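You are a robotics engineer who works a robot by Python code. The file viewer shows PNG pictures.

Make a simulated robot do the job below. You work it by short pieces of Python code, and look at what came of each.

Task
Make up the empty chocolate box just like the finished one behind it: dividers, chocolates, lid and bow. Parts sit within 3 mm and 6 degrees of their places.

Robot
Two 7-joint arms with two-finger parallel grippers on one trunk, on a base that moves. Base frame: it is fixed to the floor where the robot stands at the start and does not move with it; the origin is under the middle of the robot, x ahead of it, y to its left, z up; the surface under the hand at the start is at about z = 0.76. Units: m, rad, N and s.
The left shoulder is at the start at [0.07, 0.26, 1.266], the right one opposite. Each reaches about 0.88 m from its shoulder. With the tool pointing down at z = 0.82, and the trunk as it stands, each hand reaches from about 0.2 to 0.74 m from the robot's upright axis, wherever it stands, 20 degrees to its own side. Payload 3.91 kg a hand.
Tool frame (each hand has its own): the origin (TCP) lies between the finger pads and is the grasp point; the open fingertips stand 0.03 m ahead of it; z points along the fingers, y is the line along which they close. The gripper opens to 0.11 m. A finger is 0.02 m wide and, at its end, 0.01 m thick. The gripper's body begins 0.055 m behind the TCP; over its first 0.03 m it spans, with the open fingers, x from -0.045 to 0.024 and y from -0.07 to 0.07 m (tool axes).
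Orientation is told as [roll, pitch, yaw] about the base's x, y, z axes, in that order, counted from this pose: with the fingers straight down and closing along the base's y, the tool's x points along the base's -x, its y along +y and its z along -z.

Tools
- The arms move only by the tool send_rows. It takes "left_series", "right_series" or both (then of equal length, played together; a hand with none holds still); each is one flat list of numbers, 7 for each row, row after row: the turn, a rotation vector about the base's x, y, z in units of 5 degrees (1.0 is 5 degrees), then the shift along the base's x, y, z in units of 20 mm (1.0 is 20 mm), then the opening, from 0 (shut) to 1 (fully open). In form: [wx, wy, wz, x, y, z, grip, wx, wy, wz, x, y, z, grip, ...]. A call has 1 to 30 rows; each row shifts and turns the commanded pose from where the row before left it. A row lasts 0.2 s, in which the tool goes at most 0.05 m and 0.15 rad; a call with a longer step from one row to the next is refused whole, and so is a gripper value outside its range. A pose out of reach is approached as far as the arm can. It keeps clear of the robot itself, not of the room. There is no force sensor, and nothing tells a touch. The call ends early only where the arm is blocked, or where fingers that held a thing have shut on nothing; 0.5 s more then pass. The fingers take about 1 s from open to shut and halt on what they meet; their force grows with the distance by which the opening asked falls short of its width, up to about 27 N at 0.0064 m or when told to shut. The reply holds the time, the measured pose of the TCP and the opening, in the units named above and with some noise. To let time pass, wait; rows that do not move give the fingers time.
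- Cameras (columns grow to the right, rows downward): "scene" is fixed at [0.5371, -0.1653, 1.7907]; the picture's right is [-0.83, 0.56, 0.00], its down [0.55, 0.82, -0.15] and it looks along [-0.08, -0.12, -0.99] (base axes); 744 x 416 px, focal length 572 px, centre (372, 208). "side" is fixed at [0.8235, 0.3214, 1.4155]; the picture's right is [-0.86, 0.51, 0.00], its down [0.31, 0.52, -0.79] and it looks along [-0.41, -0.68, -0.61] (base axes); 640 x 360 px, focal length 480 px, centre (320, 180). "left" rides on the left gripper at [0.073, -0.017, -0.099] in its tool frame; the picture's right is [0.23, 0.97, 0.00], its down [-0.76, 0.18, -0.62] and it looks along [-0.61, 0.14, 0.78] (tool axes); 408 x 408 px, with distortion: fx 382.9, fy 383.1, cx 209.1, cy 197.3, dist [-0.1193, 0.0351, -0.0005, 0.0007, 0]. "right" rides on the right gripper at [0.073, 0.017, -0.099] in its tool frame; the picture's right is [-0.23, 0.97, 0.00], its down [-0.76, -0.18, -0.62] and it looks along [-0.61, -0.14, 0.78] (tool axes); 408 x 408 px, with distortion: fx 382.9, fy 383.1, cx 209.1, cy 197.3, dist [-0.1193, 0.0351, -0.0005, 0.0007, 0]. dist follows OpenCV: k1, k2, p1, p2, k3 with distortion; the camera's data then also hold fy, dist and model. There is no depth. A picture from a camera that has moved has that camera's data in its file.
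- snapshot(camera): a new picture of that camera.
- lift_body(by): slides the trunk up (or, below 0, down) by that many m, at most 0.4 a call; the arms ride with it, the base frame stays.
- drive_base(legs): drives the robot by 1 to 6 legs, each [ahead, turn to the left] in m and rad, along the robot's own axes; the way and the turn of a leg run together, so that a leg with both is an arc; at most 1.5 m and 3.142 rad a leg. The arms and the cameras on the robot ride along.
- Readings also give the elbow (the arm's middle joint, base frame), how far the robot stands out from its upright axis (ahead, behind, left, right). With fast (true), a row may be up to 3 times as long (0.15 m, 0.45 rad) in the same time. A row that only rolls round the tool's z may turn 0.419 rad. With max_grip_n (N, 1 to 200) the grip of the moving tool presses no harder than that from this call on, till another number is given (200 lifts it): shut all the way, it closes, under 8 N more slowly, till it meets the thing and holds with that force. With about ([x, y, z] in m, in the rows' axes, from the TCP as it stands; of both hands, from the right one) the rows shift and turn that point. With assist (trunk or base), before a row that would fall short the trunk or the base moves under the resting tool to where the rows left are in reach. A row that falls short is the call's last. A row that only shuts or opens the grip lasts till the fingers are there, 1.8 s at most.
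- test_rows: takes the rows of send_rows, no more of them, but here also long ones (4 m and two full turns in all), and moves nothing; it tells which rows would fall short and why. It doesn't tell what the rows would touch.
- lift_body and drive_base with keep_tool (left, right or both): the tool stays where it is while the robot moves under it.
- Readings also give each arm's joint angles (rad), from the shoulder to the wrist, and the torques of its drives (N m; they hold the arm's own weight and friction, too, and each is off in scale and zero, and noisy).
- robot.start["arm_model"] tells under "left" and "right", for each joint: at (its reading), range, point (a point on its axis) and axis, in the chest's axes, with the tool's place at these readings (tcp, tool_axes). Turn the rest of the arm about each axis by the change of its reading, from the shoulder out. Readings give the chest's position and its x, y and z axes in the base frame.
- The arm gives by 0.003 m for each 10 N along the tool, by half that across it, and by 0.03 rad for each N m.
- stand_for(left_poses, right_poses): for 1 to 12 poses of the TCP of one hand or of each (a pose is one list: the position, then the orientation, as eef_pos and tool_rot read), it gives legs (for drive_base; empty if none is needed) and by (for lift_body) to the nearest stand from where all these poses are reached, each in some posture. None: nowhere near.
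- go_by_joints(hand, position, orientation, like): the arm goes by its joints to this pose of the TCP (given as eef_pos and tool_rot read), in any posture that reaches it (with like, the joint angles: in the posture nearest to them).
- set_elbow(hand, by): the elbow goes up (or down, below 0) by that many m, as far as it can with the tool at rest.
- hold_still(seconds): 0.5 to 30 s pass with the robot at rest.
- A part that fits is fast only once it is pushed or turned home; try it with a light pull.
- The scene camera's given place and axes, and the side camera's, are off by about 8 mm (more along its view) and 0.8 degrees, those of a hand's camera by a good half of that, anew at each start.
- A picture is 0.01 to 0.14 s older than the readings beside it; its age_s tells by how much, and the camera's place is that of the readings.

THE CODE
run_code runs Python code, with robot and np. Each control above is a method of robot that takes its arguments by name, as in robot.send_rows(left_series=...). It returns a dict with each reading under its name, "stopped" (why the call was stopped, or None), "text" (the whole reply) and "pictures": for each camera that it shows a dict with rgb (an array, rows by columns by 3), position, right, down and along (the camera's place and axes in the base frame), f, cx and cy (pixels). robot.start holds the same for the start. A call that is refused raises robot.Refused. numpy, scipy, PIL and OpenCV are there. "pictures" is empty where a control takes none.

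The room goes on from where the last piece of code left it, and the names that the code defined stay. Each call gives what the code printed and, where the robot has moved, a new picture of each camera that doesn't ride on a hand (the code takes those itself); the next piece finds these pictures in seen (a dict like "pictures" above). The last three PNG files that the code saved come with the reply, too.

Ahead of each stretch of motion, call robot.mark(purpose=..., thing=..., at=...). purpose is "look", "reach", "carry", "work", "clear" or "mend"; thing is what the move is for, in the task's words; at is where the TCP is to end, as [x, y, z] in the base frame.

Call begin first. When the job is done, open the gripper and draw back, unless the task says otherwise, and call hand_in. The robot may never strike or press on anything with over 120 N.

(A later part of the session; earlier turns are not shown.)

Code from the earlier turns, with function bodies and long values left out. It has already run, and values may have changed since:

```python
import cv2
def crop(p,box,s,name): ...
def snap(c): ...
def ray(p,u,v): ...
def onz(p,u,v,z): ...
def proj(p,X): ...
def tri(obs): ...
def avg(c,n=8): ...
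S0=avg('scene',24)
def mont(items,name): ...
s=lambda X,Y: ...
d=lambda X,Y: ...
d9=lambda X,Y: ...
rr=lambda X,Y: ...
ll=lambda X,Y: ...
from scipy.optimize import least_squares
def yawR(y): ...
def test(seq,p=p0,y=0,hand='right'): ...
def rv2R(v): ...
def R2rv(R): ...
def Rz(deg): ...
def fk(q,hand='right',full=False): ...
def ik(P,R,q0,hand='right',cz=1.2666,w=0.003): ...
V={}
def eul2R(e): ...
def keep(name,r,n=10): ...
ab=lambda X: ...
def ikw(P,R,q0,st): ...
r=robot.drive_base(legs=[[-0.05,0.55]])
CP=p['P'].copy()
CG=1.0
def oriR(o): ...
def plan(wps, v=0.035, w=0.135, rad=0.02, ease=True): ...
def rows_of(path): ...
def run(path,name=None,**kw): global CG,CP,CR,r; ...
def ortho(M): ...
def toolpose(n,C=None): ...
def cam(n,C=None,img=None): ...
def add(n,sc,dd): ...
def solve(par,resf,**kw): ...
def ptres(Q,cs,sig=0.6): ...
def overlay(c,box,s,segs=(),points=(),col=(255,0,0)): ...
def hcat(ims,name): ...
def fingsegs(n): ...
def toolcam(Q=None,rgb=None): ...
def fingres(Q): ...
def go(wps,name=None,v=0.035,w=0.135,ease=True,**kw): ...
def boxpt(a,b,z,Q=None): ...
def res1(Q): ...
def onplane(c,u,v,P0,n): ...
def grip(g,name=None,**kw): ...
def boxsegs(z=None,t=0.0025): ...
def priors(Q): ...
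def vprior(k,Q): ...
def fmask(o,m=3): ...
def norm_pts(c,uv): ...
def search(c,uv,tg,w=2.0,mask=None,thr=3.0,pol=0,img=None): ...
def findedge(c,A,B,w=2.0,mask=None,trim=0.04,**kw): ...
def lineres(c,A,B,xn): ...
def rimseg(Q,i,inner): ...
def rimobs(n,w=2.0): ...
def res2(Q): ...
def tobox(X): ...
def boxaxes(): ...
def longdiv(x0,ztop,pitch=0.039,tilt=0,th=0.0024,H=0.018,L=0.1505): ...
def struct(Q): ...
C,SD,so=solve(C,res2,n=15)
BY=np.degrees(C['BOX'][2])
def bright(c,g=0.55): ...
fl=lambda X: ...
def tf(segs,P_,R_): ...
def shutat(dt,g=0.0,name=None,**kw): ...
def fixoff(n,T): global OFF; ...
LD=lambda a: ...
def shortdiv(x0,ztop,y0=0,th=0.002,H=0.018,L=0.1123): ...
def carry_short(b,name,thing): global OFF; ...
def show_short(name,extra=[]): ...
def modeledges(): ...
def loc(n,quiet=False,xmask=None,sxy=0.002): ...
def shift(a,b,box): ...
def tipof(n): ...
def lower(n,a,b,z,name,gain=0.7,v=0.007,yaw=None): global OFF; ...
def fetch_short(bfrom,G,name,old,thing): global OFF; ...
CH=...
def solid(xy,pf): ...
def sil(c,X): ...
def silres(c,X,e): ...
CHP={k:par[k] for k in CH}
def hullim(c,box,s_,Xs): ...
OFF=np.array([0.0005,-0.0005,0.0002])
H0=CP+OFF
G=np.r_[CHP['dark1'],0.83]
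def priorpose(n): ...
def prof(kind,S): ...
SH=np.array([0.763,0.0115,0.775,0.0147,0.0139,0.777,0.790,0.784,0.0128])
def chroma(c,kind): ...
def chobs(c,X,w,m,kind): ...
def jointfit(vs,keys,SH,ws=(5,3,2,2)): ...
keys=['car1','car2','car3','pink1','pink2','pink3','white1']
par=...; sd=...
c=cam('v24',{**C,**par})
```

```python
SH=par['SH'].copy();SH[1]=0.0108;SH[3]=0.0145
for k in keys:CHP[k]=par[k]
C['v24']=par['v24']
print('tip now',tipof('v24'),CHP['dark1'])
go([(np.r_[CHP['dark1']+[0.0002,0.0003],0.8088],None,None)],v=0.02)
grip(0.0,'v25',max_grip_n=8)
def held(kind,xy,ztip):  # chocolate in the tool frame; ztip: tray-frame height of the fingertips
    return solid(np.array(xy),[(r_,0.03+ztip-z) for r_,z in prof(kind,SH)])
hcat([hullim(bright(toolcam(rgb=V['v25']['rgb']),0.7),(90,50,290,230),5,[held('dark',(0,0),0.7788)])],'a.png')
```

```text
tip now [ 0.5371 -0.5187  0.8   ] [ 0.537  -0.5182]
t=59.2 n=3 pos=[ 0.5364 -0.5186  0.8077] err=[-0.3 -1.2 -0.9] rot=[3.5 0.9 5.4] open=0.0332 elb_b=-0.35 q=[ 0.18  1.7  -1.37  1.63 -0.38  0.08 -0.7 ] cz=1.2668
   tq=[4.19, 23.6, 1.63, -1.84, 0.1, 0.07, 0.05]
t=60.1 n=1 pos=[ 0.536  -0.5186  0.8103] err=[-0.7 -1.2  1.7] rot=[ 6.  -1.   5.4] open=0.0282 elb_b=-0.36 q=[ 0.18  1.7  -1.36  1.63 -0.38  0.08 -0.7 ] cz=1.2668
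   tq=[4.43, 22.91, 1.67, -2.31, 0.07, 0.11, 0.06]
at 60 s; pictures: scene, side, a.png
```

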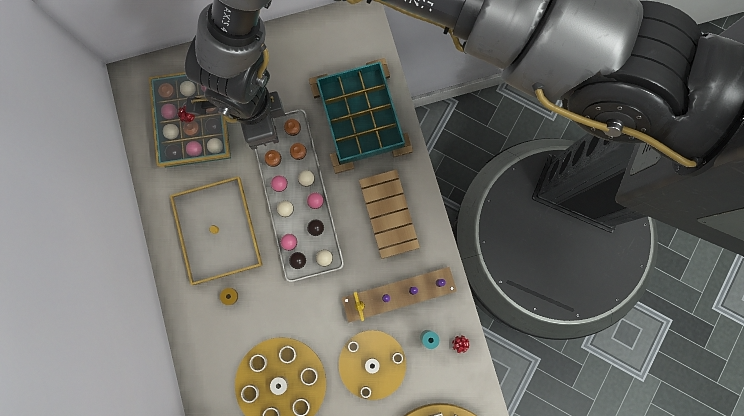

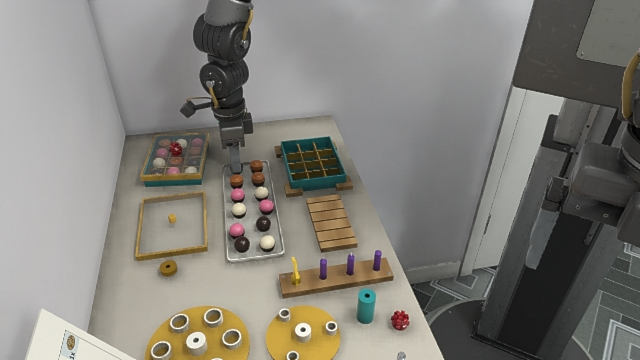

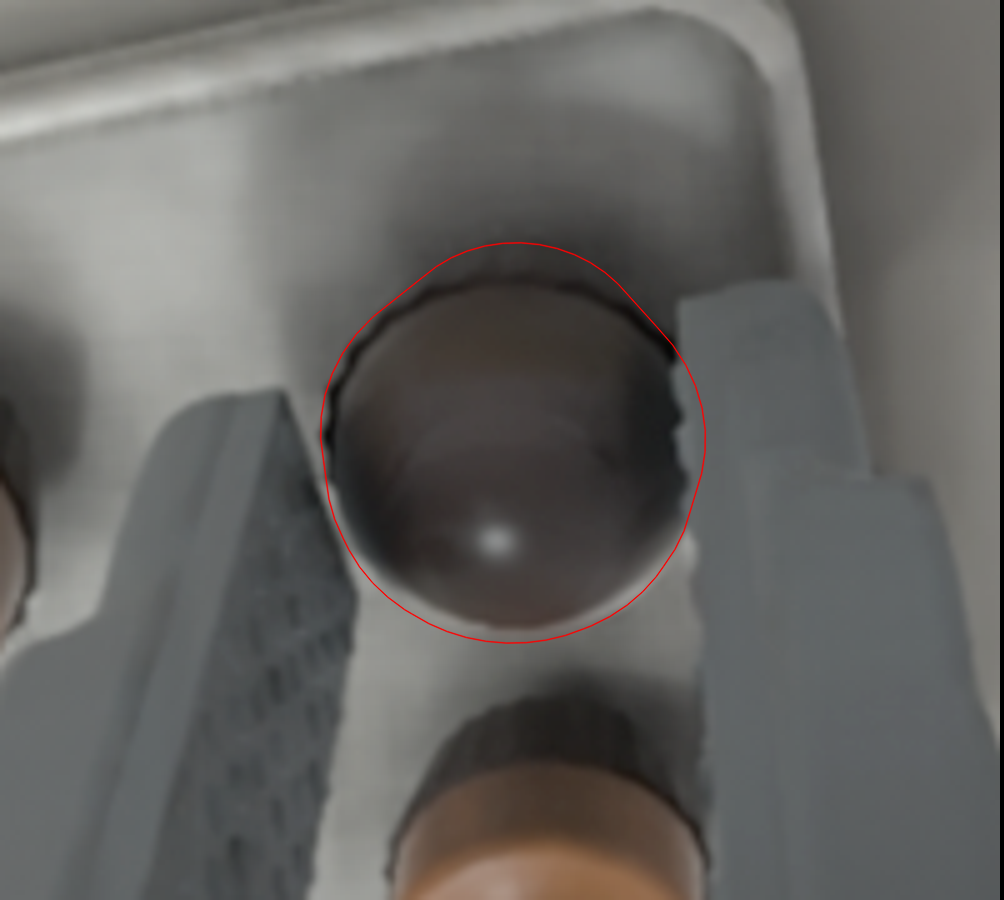

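```python
def cell(i,j,z=0): return boxpt(0.0383*j,0.0382*(i-1.5)+(0.0002*np.sign(i-1.5) if i in(0,3) else 0),z)  # i: row from the right, j: +1 far, -1 near
robot.mark(purpose='carry',thing='dark chocolate',at=fl(cell(1,0,0.812)))
H0=CP+OFF
go([(H0+[0,0,0.022],None,None)],'v26',v=0.02)
hcat([hullim(bright(toolcam(rgb=V[n]['rgb']),0.7),(130,80,260,200),4,[held('dark',(0,0),0.7788)]) for n in('v25','v26')],'a.png')
```

```text
t=61.4 n=3 pos=[ 0.536  -0.5194  0.8298] err=[-0.7 -2.  -0.8] rot=[ 5.7 -1.9  5.5] open=0.0282 elb_b=-0.36 q=[ 0.18  1.76 -1.36  1.68 -0.39  0.09 -0.69] cz=1.2668
   tq=[3.86, 23.32, 1.33, -2.15, 0.08, 0.12, 0.08]
at 61 s; pictures: scene, side, a.png
```

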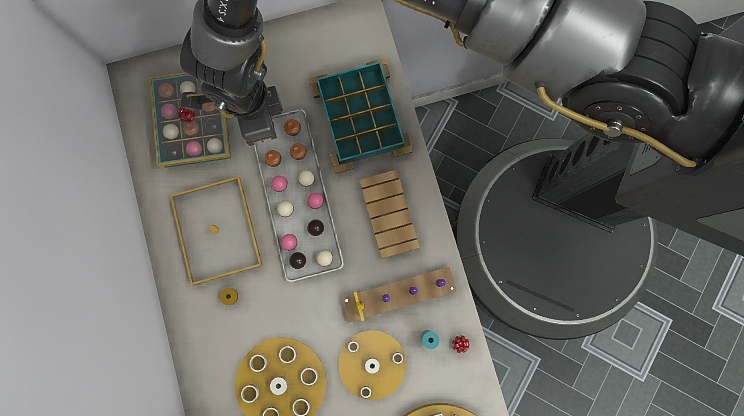

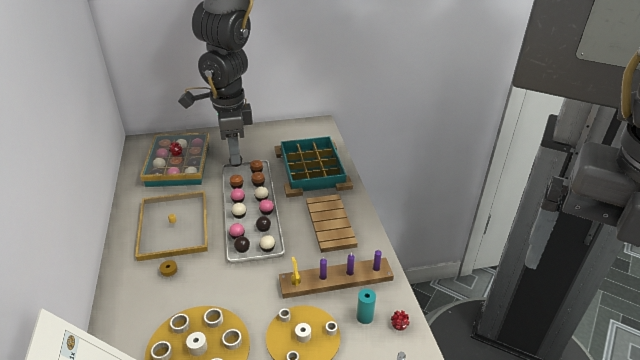

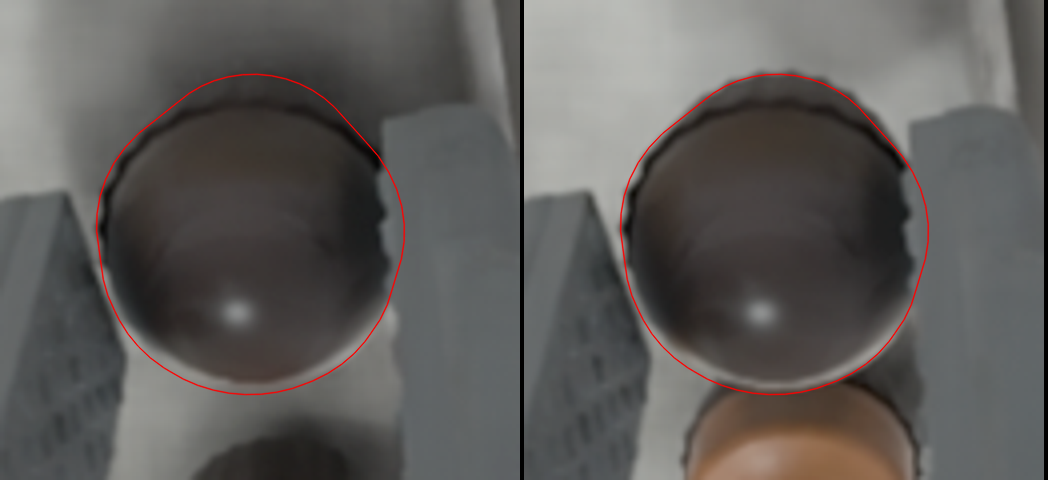

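```python
def chmask():
    M=np.zeros((408,408),np.uint8);cv2.circle(M,(193,137),50,1,-1);return M
def gridsegs(): return [tuple(e) for e in modeledges()]
H0=CP+OFF;OFF=np.array([0.0008,-0.0003,0.0002]);T=cell(1,0,0.832)
go([(H0+[-0.003,0.001,0.014],None,None),(H0+[-0.025,0.008,0.02],None,None),(T+[0.02,-0.007,0.016],BY+180,None),(T,None,None)],'v27',v=0.028)
loc('v27',xmask=chmask())
hcat([overlay(bright(cam('v27'),0.8),(0,0,408,300),2,gridsegs()),hullim(bright(toolcam(rgb=V['v27']['rgb']),0.7),(130,80,260,200),4,[held('dark',(0,0),0.7788)])],'a.png')
```

```text
t=63.3 n=8 pos=[ 0.3747 -0.4676  0.831 ] err=[-0.5 -0.9 -0.8] rot=[ 3.8 -1.3  5.5] open=0.0282 elb_b=-0.36 q=[ 0.11  1.81 -1.74  2.13  0.06 -0.32 -0.76] cz=1.2668
   tq=[-1.28, 20.42, -1.61, 0.65, 0.16, 0.13, 0.01]
v27 tip in box [  0.1 -19.6 802.4] yaw rel 180.39 true-cmd [ 0.8 -0.9  0.6  4.3 -0.8  6.7] inliers 252 / 340
at 63 s; pictures: scene, side, a.png
```

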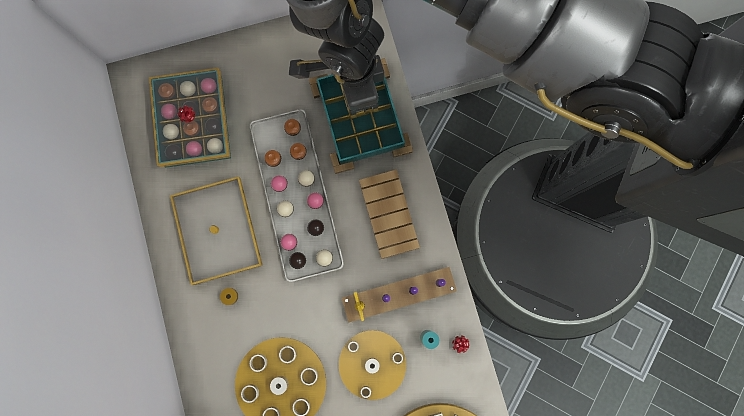

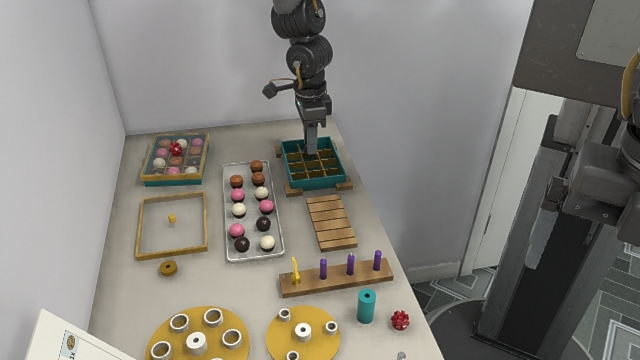

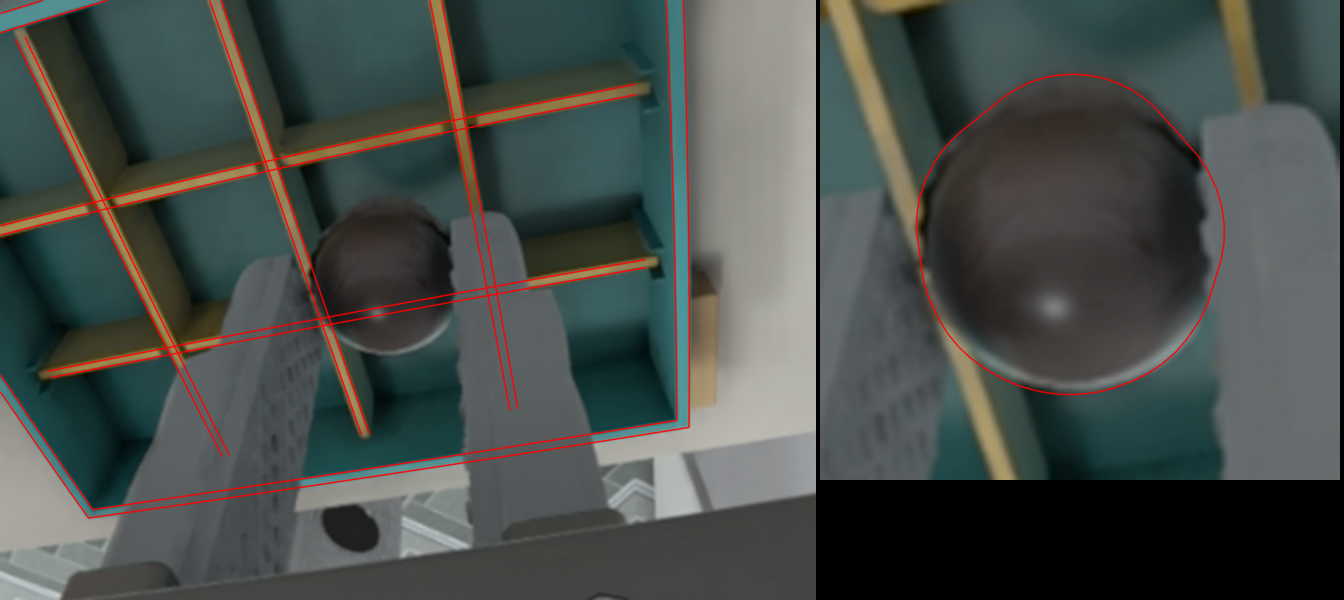

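```python
def down(n,tgt,z,gain=0.7,v=0.012,name=None):
    tip=tipof(n);e=np.array(tgt)-tip;e[2]=0;oz=np.clip(tip[2]+0.03-V[n]['CP'][2],-0.0005,0.0005);X=CP+gain*e
    run(plan([(X-[0,0,0.005],None,None),(np.r_[X[:2],z-oz],None,None)],v=v),name)
down('v27',cell(1,0),0.812)
grip(0.033,'v28');loc('v28',xmask=chmask())
DZ=-0.004
def incell(kind,i,j,dxy=(0,0)): return solid(cell(i,j)[:2]+dxy,[(r_,z+DZ) for r_,z in prof(kind,SH)])
SH[0]=0.7662;SH[1]=0.0118
c=bright(cam('v28'),0.7)
hcat([overlay(c,(0,0,408,300),2,gridsegs()),hullim(c,(130,60,260,200),4,[incell('dark',1,0),solid(cell(1,0)[:2],[(0.0145,0.7774+DZ)])])],'a.png')
```

```text
t=64.4 n=3 pos=[ 0.3743 -0.4675  0.8119] err=[-0.9 -1.2  0.4] rot=[ 5.7 -1.9  5.5] open=0.0282 elb_b=-0.36 q=[ 0.1   1.75 -1.74  2.09  0.07 -0.33 -0.75] cz=1.2668
   tq=[-0.52, 19.83, -1.16, 0.44, -0.04, 0.09, 0.07]
t=65.0 n=1 pos=[ 0.3745 -0.4673  0.8105] err=[-0.7 -1.  -1. ] rot=[ 6.  -1.   5.4] open=0.033 elb_b=-0.37 q=[ 0.1   1.75 -1.74  2.09  0.07 -0.33 -0.75] cz=1.2668
   tq=[0.06, 20.32, -1.36, 0.86, 0.03, 0.08, 0.02]
v28 tip in box [ -0.2 -19.3 781.4] yaw rel 180.33 true-cmd [ 0.5 -0.9 -0.1  5.9 -0.6  5.7] inliers 232 / 323
at 65 s; pictures: scene, side, a.png
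```

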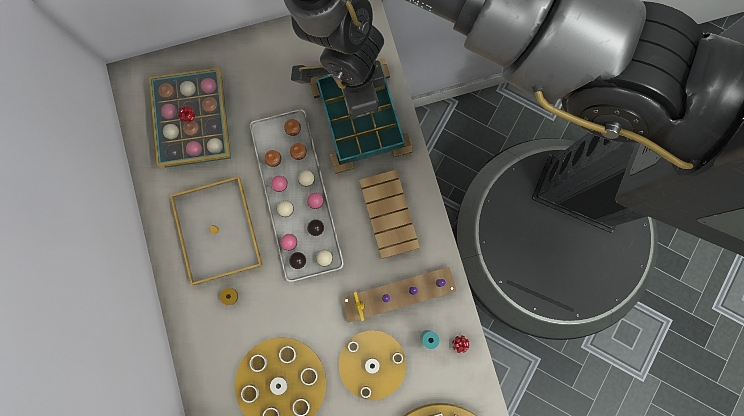

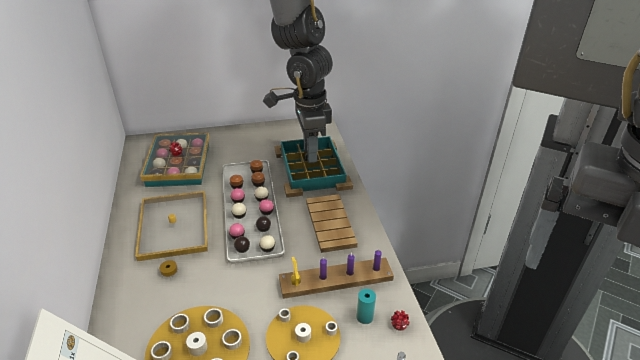

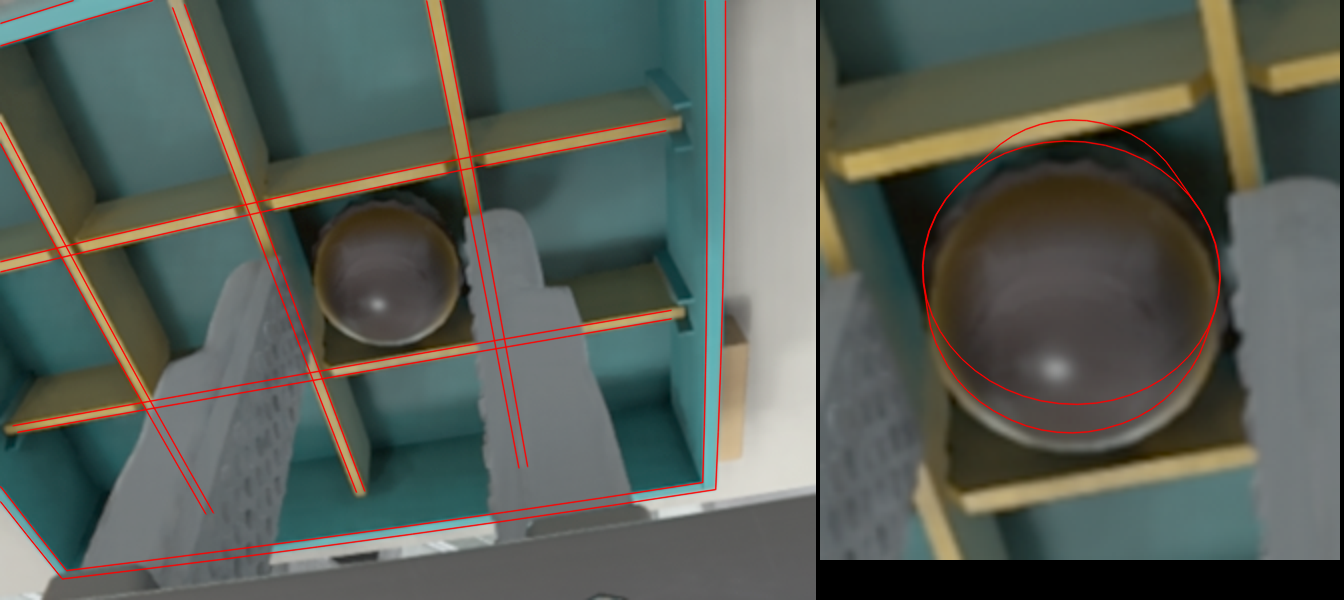

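```python
OFT=np.array([0.0003,-0.0009,0.0001])
def to_tray(k,yaw,name,thing,z=0.826,op=0.036,via=None):
    global OFF
    H0=CP+OFT;OFF=OFT.copy();G=np.r_[CHP[k],z];u=G-H0;u[2]=0;u/=np.linalg.norm(u)
    robot.mark(purpose='reach',thing=thing,at=fl(np.r_[CHP[k],0.810]))
    zt=max(0.840,H0[2]+0.016)
    wps=[(np.r_[H0[:2],max(0.826,H0[2]+0.006)],None,None),(np.r_[(H0+u*0.015)[:2],zt],None,None),(np.r_[(G-u*0.014)[:2],0.838],yaw,op),(np.r_[G[:2],0.826],None,None)]
    if z<0.826:wps.append((G,None,None))
    path=plan([(np.array(a)-OFF,b,c_) for a,b,c_ in wps],v=0.03)
    path=[(P_,R_,(CG if i<2 else op/0.11)) for i,(P_,R_,g) in enumerate(path)]
    run(path,name);priorpose(name)
to_tray('car1',BY+180,'v29','caramel chocolate')
S29=avg('scene',24);D29=avg('side',24)
def rectify(c,z,half=(0.07,0.09),s_=5000):
    a=np.arange(half[0],-half[0],-1/s_);b=np.arange(-half[1],half[1],1/s_);Ab,Bb=boxaxes()
    X=boxpt(0,0,z)+a[None,:,None]*Ab+b[:,None,None]*Bb;uv=(proj(c,X.reshape(-1,3))-0.5).reshape(len(b),len(a),2).astype(np.float32)
    return cv2.remap(c['rgb'],uv[...,0],uv[...,1],cv2.INTER_CUBIC)
def topview(img,z=0.778,g=0.6):
    im=rectify(bright(cam('S',img=img),g),z)
    for i in range(4):
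        for j in(-1,0,1):
            a,b,_=tobox(cell(i,j));cv2.circle(im,(int((70-a)*5*16),int((b+90)*5*16)),int(14.2*5*16),(255,0,0),1,cv2.LINE_AA,4)
    for a in(-56.9,-19.1,19.1,56.9):cv2.line(im,(int((70-a)*5),0),(int((70-a)*5),900),(0,0,255),1)
    for b in(-76,-38.2,0,38.2,76):cv2.line(im,(0,int((90+b)*5)),(700,int((90+b)*5)),(0,0,255),1)
    return im
hcat([topview(S29),hullim(bright(cam('v29'),0.7),(90,0,330,280),3,[solid(CHP['car1'],prof('car',SH))])],'a.png')
```

```text
t=66.9 n=6 pos=[ 0.4958 -0.4961  0.8277] err=[-1.4 -0.4  1.8] rot=[ 4.1 -0.3  2.4] open=0.0358 elb_b=-0.35 q=[ 0.17  1.78 -1.43  1.83 -0.3  -0.04 -0.65] cz=1.2668
   tq=[3.49, 21.9, 0.93, -1.35, 0.11, 0.1, 0.06]
at 67 s; pictures: scene, side, a.png
```

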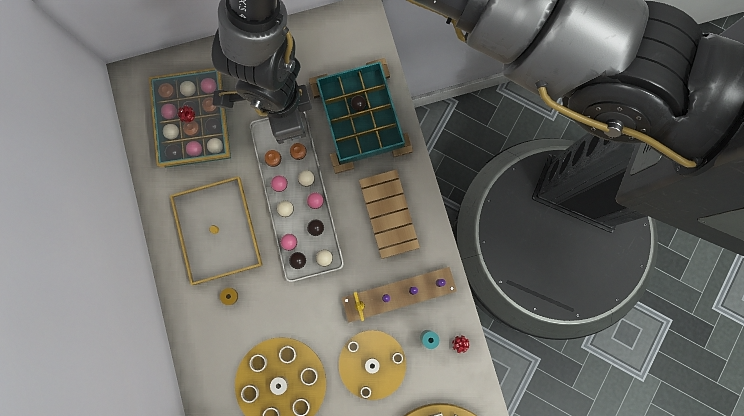

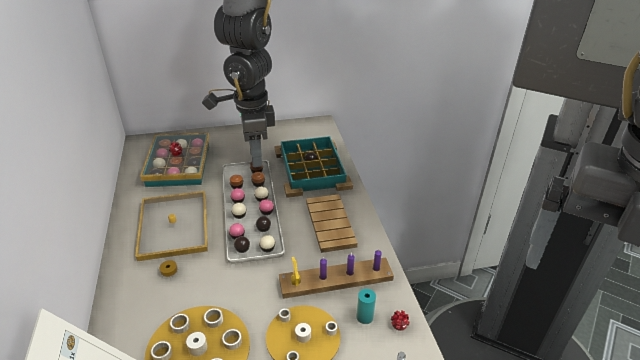

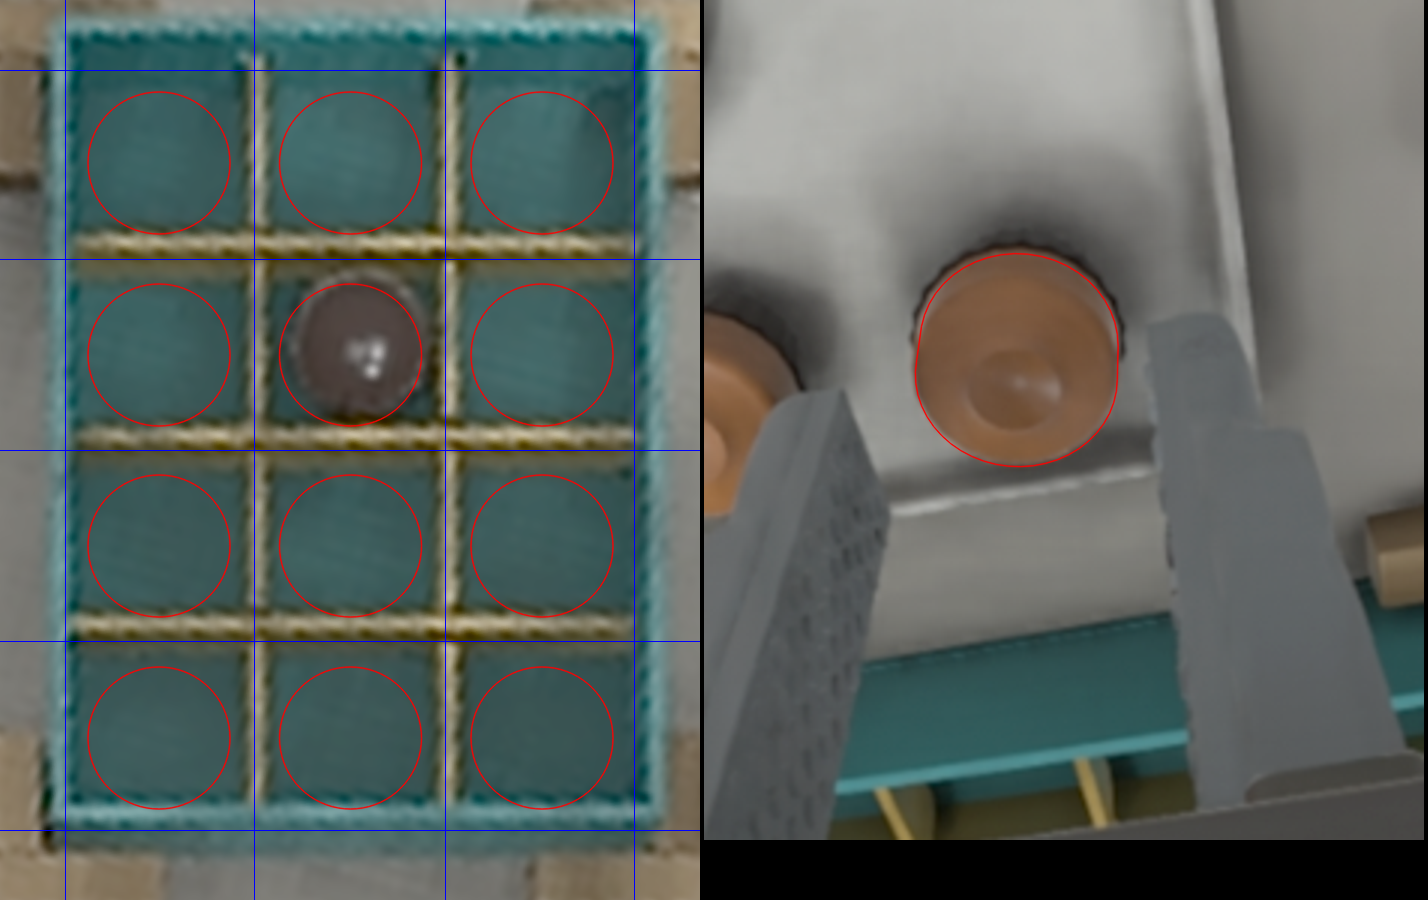

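```python
go([(np.r_[CHP['car1'],0.8138],None,None)],v=0.02)
grip(0.0,'v30')
def showheld(ns,kind,zt): return [hullim(bright(toolcam(rgb=V[n]['rgb']),0.7),(130,70,260,200),4,[held(kind,(0,0),zt)]) for n in ns]
hcat(showheld(['v30'],'car',0.7838),'a.png')
```

```text
t=67.6 n=1 pos=[ 0.4985 -0.4964  0.8135] err=[ 1.3 -0.7 -0.2] rot=[4.4 0.6 2.4] open=0.0358 elb_b=-0.36 q=[ 0.16  1.75 -1.43  1.8  -0.3  -0.04 -0.65] cz=1.2668
   tq=[2.74, 22.95, 0.93, -1.07, 0.08, 0.09, 0.05]
t=68.8 n=1 pos=[ 0.498  -0.4962  0.814 ] err=[ 0.8 -0.5  0.3] rot=[4.4 0.6 2.4] open=0.0268 elb_b=-0.36 q=[ 0.16  1.75 -1.43  1.8  -0.3  -0.04 -0.65] cz=1.2668
   tq=[2.99, 22.5, 0.75, -1.17, 0.07, 0.11, 0.02]
at 69 s; pictures: scene, side, a.png
```

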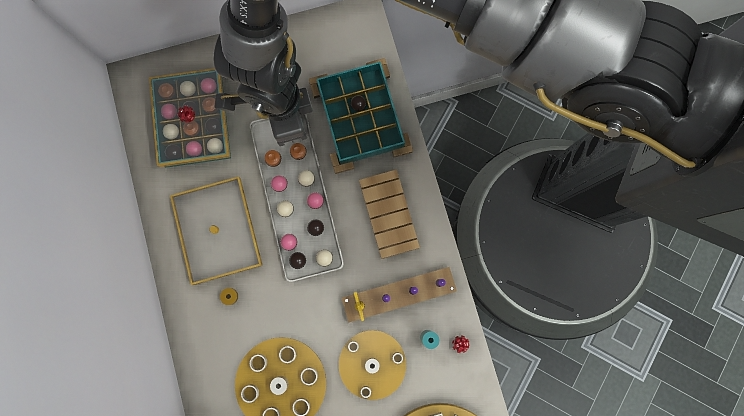

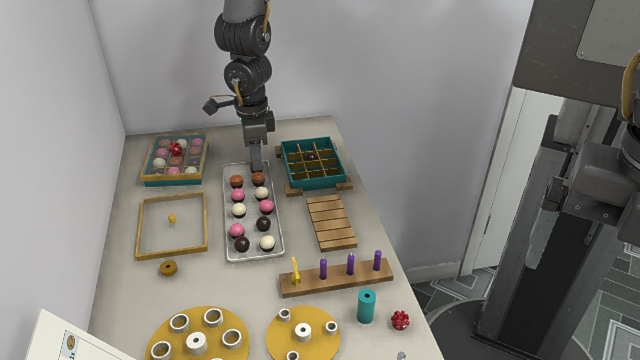

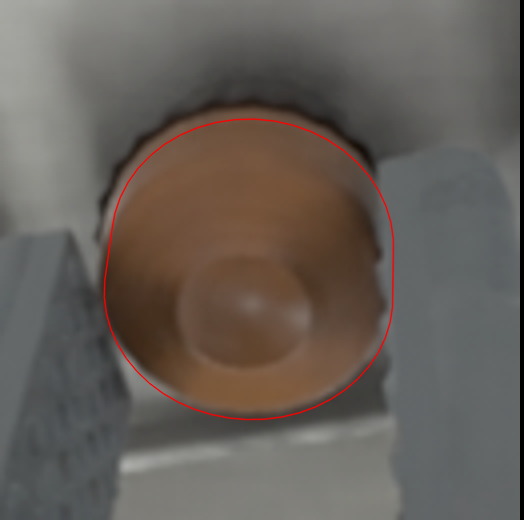

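```python
OFB=np.array([0.0007,-0.0007,0.0002])
def to_box(i,j,yaw,name,thing,z=0.834):
    global OFF
    H0=CP+OFB;OFF=OFB.copy();T=cell(i,j,z);u=T-H0;u[2]=0;u/=np.linalg.norm(u)
    robot.mark(purpose='carry',thing=thing,at=fl(cell(i,j,0.822 if (i in(0,3) and j) else 0.812)))
    go([(np.r_[H0[:2],0.838],None,None),(np.r_[(H0+0.016*u)[:2],0.854],None,None),(np.r_[(T-0.012*u)[:2],0.852],yaw,None),(np.r_[T[:2],0.842],None,None),(T,None,None)],name,v=0.026)
    loc(name,xmask=chmask())
to_box(0,1,BY+180,'v31','caramel chocolate')
hcat([overlay(bright(cam('v31'),0.8),(0,0,408,300),1.8,gridsegs())]+showheld(['v31'],'car',0.7838),'a.png')
```

```text
t=69.9 n=7 pos=[ 0.4591 -0.5038  0.854 ] err=[59.8 11.1 20.2] rot=[ 1.6 -1.6  2.5] open=0.0158 elb_b=-0.36 q=[ 0.19  1.88 -1.56  1.95 -0.2  -0.07 -0.68] cz=1.2658
   tq=[0.77, 21.58, 0.15, -1.07, 0.18, 0.24, 0.01]
STOPPED stopped in row 4 (right hand): the held thing left the tool; the commanded pose is now the measured one
Traceback (most recent call last):
  File "code51", line 8, in <module>
    to_box(0,1,BY+180,'v31','caramel chocolate')
    ~~~~~~^^^^^^^^^^^^^^^^^^^^^^^^^^^^^^^^^^^^^^
  File "code51", line 6, in to_box
    go([(np.r_[H0[:2],0.838],None,None),(np.r_[(H0+0.016*u)[:2],0.854],None,None),(np.r_[(T-0.012*u)[:2],0.852],yaw,None),(np.r_[T[:2],0.842],None,None),(T,None,None)],name,v=0.026)
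    ~~^^^^^^^^^^^^^^^^^^^^^^^^^^^^^^^^^^^^^^^^^^^^^^^^^^^^^^^^^^^^^^^^^^^^^^^^^^^^^^^^^^^^^^^^^^^^^^^^^^^^^^^^^^^^^^^^^^^^^^^^^^^^^^^^^^^^^^^^^^^^^^^^^^^^^^^^^^^^^^^^^^^^^^^^^^^^^^^
  File "code18", line 2, in go
    def go(wps,name=None,v=0.035,w=0.135,ease=True,**kw): return run(plan([(np.array(a)-OFF,b,c) for a,b,c in wps],v,w,ease=ease),name,**kw)
                                                                 ~~~^^^^^^^^^^^^^^^^^^^^^^^^^^^^^^^^^^^^^^^^^^^^^^^^^^^^^^^^^^^^^^^^^^^^^^^^
  File "code14", line 38, in run
    raise RuntimeError('stopped')
RuntimeError: stopped
at 70 s; pictures: scene, side
```

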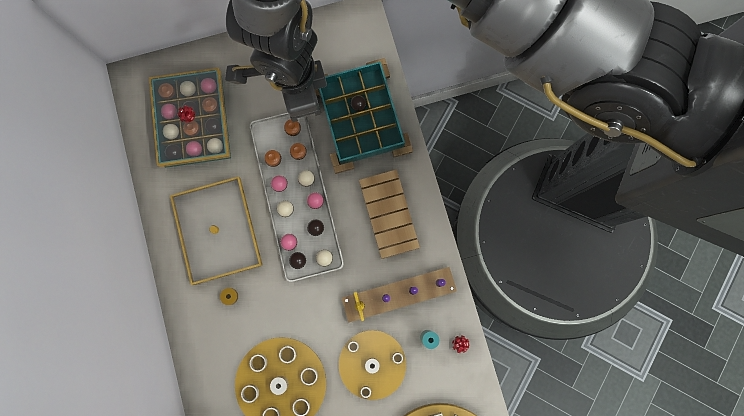

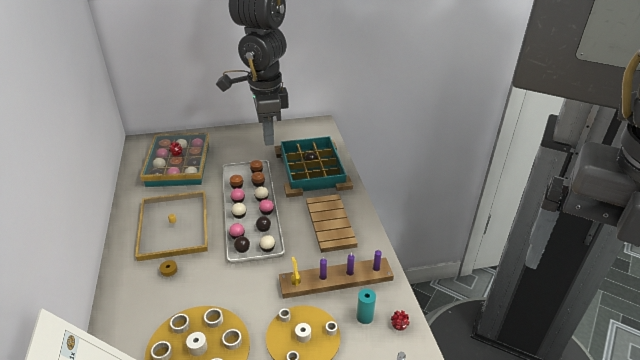

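```python
p=V['v31'];p.pop('CP');p.pop('CR');vprior('v31',{**C,'v31':np.zeros(6)})
CP=p['P']+p['e2'][:3]/2;CR=rv2R(p['e2'][3:]/2)@p['R'];print(CP,p['e2'])
S31=avg('scene',16)
def fitone(c,kind,xy,dz=0,m=None,ws=(3,2,1.5)):
    pf=[(r_,z+dz) for r_,z in prof(kind,SH)];x=np.array(xy,float)
    for w in ws:
        e=chobs(c,solid(x,pf),w,m,kind)
        so=least_squares(lambda x:silres(c,solid(x,pf),e),x,x_scale=0.001,loss='cauchy',f_scale=0.7);x=so.x
    return x,len(e),float(np.median(np.abs(so.fun)))
a0=fitone(cam('S',img=S0),'car',CHP['car1'],ws=(2,1.5));a1=fitone(cam('S',img=S31),'car',CHP['car1'],ws=(2,1.5));print(a0,a1,(a1[0]-a0[0])*1000)
CHP['car1']=CHP['car1']+a1[0]-a0[0]
OFF=OFT.copy();G=np.r_[CHP['car1'],0.826]
robot.mark(purpose='mend',thing='caramel chocolate',at=fl(np.r_[CHP['car1'],0.808]))
CG=0.036/0.11
go([(G+[-0.008,-0.002,0.014],BY+180,0.036),(G,None,None)],'v32',v=0.022);priorpose('v32')
x,n_,e=fitone(cam('v32'),'car',CHP['car1'],m=fmask(V['v32']['open']),ws=(5,3,2));print(x-CHP['car1'],n_,e,x-tipof('v32')[:2])
hcat([hullim(bright(cam('v32'),0.7),(90,0,330,220),3,[solid(x,prof('car',SH))])],'a.png')
```

```text
[ 0.459  -0.5045  0.8542] [-0.0002 -0.0013  0.0004 -0.0012  0.0015 -0.0011]
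(array([ 0.4974, -0.4984]), 40, 0.34231729700385105) (array([ 0.4978, -0.4978]), 37, 0.2584066195774426) [0.4523 0.5741]
t=71.8 n=4 pos=[ 0.4976 -0.4956  0.8258] err=[-0.1 -0.5 -0.1] rot=[ 4.1 -0.3  2.4] open=0.0361 elb_b=-0.35 q=[ 0.2   1.78 -1.44  1.83 -0.32 -0.04 -0.65] cz=1.2658
   tq=[3.64, 22.14, 1.12, -1.17, 0.08, 0.1, 0.05]
[-0.0002 -0.0009] 40 0.1693593824055455 [-0.0002 -0.0014]
at 72 s; pictures: scene, side, a.png
```

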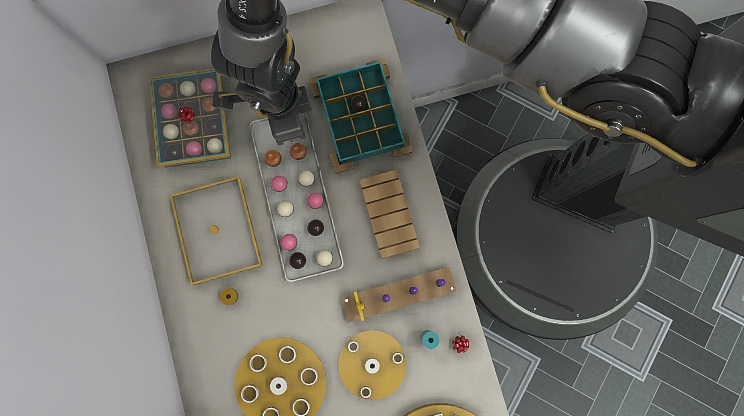

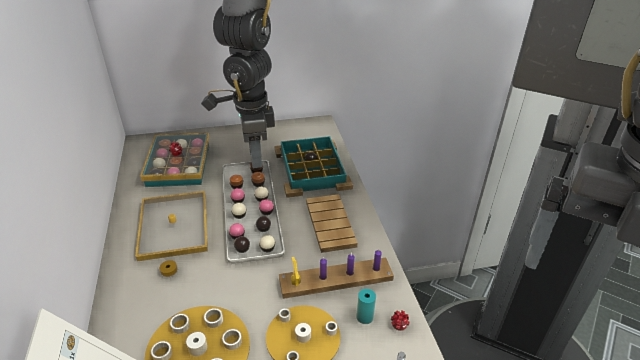

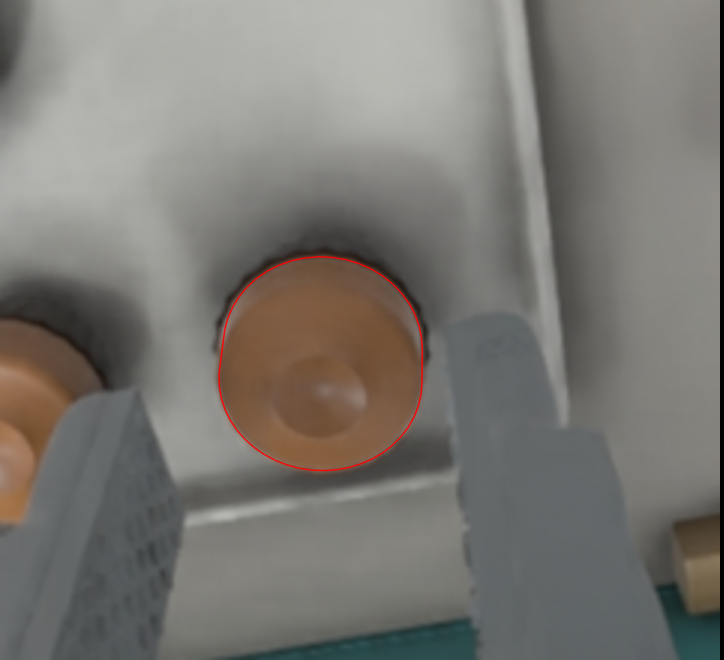

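```python
ZG=0.7782
def take(e,name,gain=0.75):
    X=CP+gain*np.r_[e,0]
    path=plan([(np.r_[X[:2],CP[2]-0.006],None,None),(np.r_[X[:2],ZG+0.03-OFT[2]],None,None)],v=0.014,ease=False)
    run(path+[(path[-1][0],path[-1][1],path[-1][2]),(path[-1][0],path[-1][1],0.0)],name)
    assert r['right_opening']>0.0276,'narrow grip'
take(x-tipof('v32')[:2],'v33')
to_box(0,1,BY+180,'v34','caramel chocolate')
hcat([overlay(bright(cam('v34'),0.8),(0,0,408,300),1.7,gridsegs())]+showheld(['v33','v34'],'car',ZG),'a.png')
```

```text
t=73.7 n=4 pos=[ 0.4981 -0.496   0.8077] err=[ 0.6  0.2 -0.4] rot=[ 4.1 -0.3  2.4] open=0.0271 elb_b=-0.36 q=[ 0.19  1.74 -1.45  1.79 -0.3  -0.04 -0.66] cz=1.2658
   tq=[2.5, 21.58, 0.76, -1.25, 0.11, 0.09, 0.07]
Traceback (most recent call last):
  File "code53", line 7, in <module>
    take(x-tipof('v32')[:2],'v33')
    ~~~~^^^^^^^^^^^^^^^^^^^^^^^^^^
  File "code53", line 6, in take
    assert r['right_opening']>0.0276,'narrow grip'
           ^^^^^^^^^^^^^^^^^^^^^^^^^
AssertionError: narrow grip
at 74 s; pictures: scene, side
```

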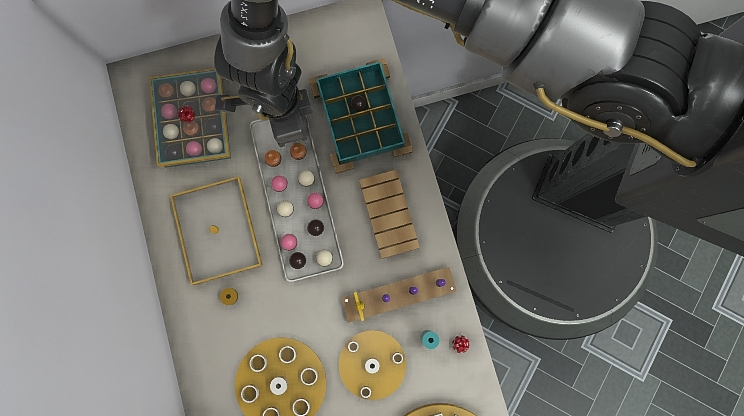

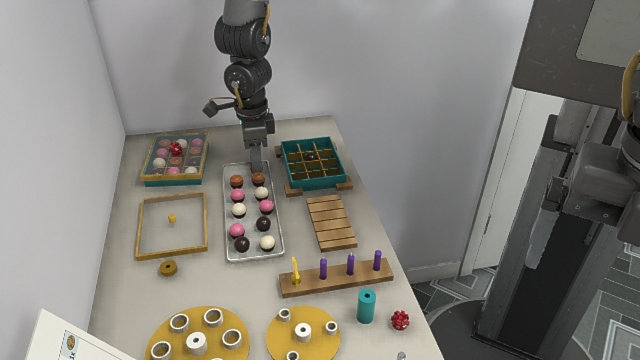

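```python
robot.mark(purpose='carry',thing='caramel chocolate',at=fl(cell(0,1,0.822)))
run(plan([(CP+[0,0,0.018],None,None)],v=0.016),'v34')
hcat(showheld(['v33','v34'],'car',ZG),'a.png')
```

```text
t=74.6 n=3 pos=[ 0.4972 -0.4953  0.8264] err=[-0.3  0.9  0.3] rot=[2.2 0.3 2.4] open=0.0271 elb_b=-0.36 q=[ 0.19  1.78 -1.44  1.83 -0.31 -0.04 -0.65] cz=1.2658
   tq=[3.74, 22.09, 1.02, -1.16, -0.03, 0.19, 0.02]
at 75 s; pictures: scene, side, a.png
```

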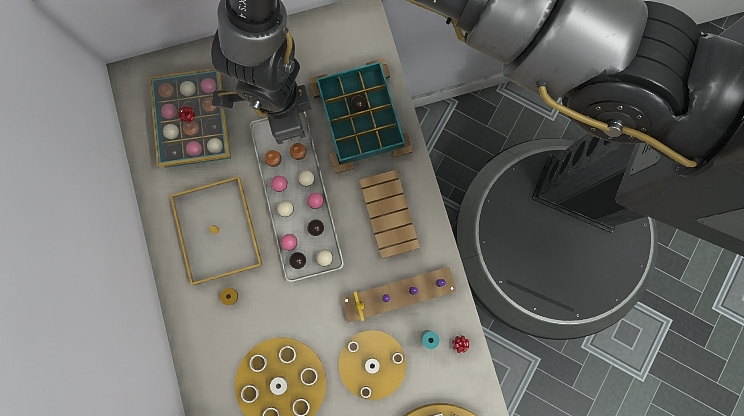

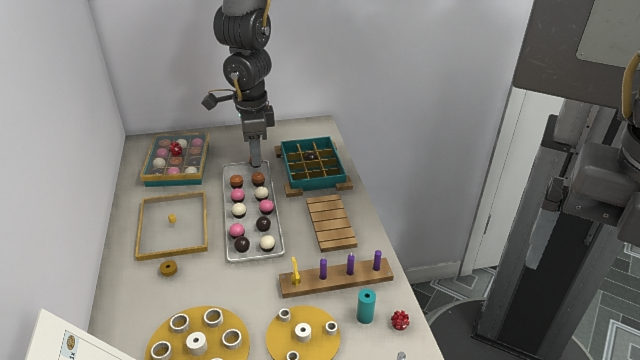

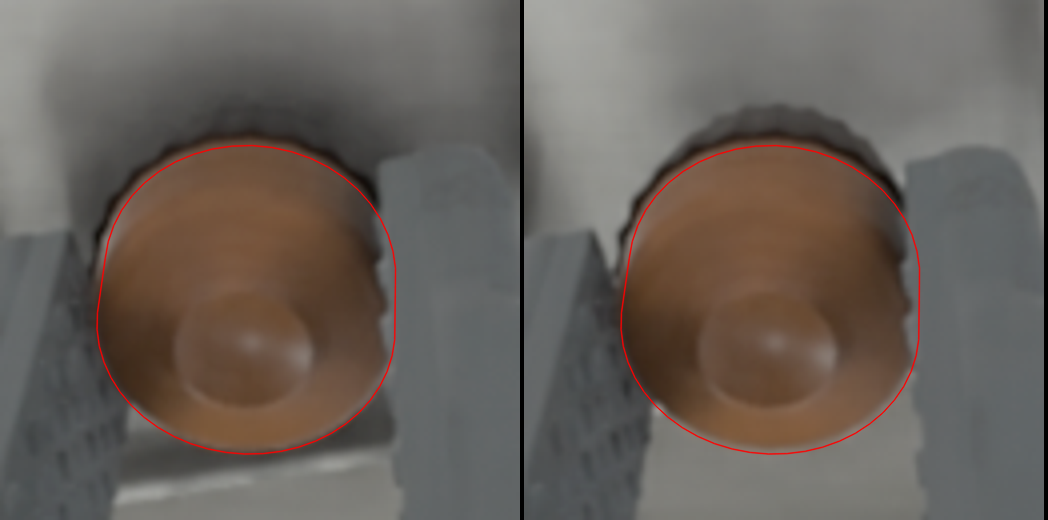

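```python
OFB=np.array([0.0008,-0.0001,0.0002]);OFT=np.array([0.0004,-0.0002,0.0002])
to_box(0,1,BY+180,'v35','caramel chocolate')
def heldoff(n,kind,zt=ZG):
    c=toolcam(rgb=V[n]['rgb']);x=np.zeros(2);m=fmask(V[n]['open'],1)
    for w in(4,2):
        e=chobs(c,held(kind,x,zt),w,m,kind);x=least_squares(lambda x:silres(c,held(kind,x,zt),e),x,x_scale=0.001,loss='soft_l1').x
    print('in hand',np.round(x*1000,1),len(e));return x
hx=heldoff('v35','car')
hcat([overlay(bright(cam('v35'),0.8),(0,0,408,300),1.7,gridsegs())]+showheld(['v35'],'car',ZG),'a.png')
```

```text
t=76.6 n=7 pos=[ 0.3991 -0.5149  0.8334] err=[-0.1  0.6 -0.4] rot=[4.4 0.6 2.4] open=0.0271 elb_b=-0.36 q=[ 0.14  1.84 -1.76  1.98  0.05 -0.15 -0.75] cz=1.2658
   tq=[-0.91, 22.18, -0.91, -0.34, -0.02, 0.13, 0.07]
v35 tip in box [ 38.4 -56.8 804.1] yaw rel 180.12 true-cmd [ 1.1  0.4  0.3  3.8 -1.4  2. ] inliers 181 / 244
in hand [0.4 0.2] 23
at 77 s; pictures: scene, side, a.png
```

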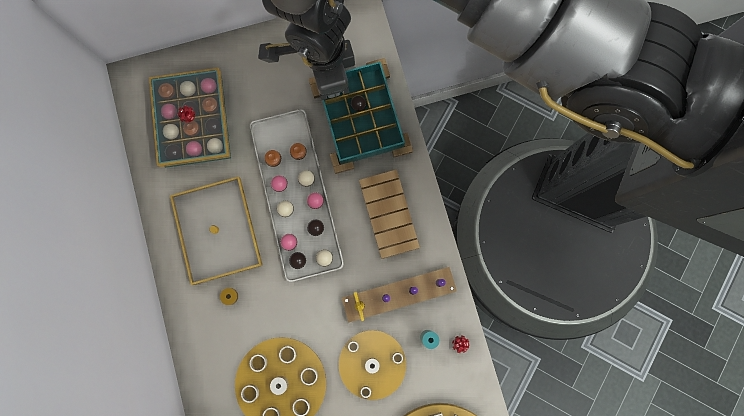

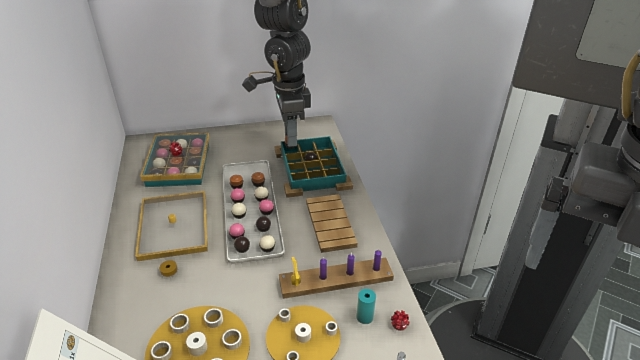

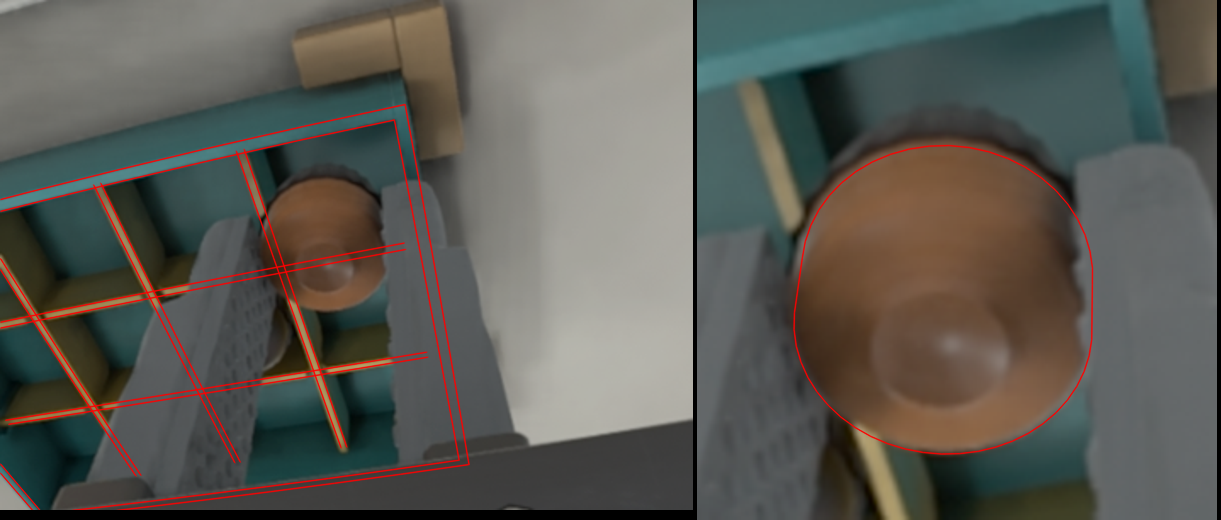

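```python
DZ=-0.0015
def put(n,i,j,kind,name,z,hx=(0,0),dop=0.005):
    P_,R_=toolpose(n);tgt=cell(i,j)-R_@np.r_[hx,0]
    tip=tipof(n);e=tgt-tip;e[2]=0;assert np.linalg.norm(e)<0.004,e
    oz=np.clip(tip[2]+0.03-V[n]['CP'][2],-0.0005,0.0005);X=CP+0.7*e
    path=plan([(X-[0,0,0.005],None,None),(np.r_[X[:2],z-oz],None,None)],v=0.011)
    run(path);grip(r['right_opening']+dop,name);loc(name,xmask=chmask())
    c=cam(name)
    if kind!='dark':
        x,n_,e=fitone(c,kind,cell(i,j)[:2],DZ,fmask(V[name]['open'],1),(7,4,2));print('settled off (a,b)',(tobox(np.r_[x,0])-tobox(cell(i,j)))[:2],n_,round(e,2))
    return hullim(bright(c,0.7),(100,30,290,210),3,[incell(kind,i,j)])
hcat([put('v35',0,1,'car','v36',0.8219,hx)],'a.png')
```

```text
t=77.6 n=3 pos=[ 0.3976 -0.515   0.8224] err=[-1.2  0.7  0.8] rot=[4.4 0.6 2.4] open=0.0271 elb_b=-0.36 q=[ 0.13  1.8  -1.77  1.96  0.06 -0.15 -0.75] cz=1.2658
   tq=[-0.28, 22.0, -1.08, -0.27, -0.06, 0.1, 0.11]
t=78.2 n=1 pos=[ 0.3979 -0.5151  0.8223] err=[-0.9  0.6  0.7] rot=[4.4 0.6 2.4] open=0.0321 elb_b=-0.36 q=[ 0.14  1.8  -1.77  1.96  0.06 -0.15 -0.75] cz=1.2658
   tq=[-0.54, 21.27, -1.38, -0.52, 0.01, 0.15, 0.07]
v36 tip in box [ 38.  -57.5 791.9] yaw rel 180.07 true-cmd [ 0.9  0.1  0.3  3.9 -1.   1.3] inliers 152 / 213
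settled off (a,b) [-0.3  0.3] 32 0.41
at 78 s; pictures: scene, side, a.png
```

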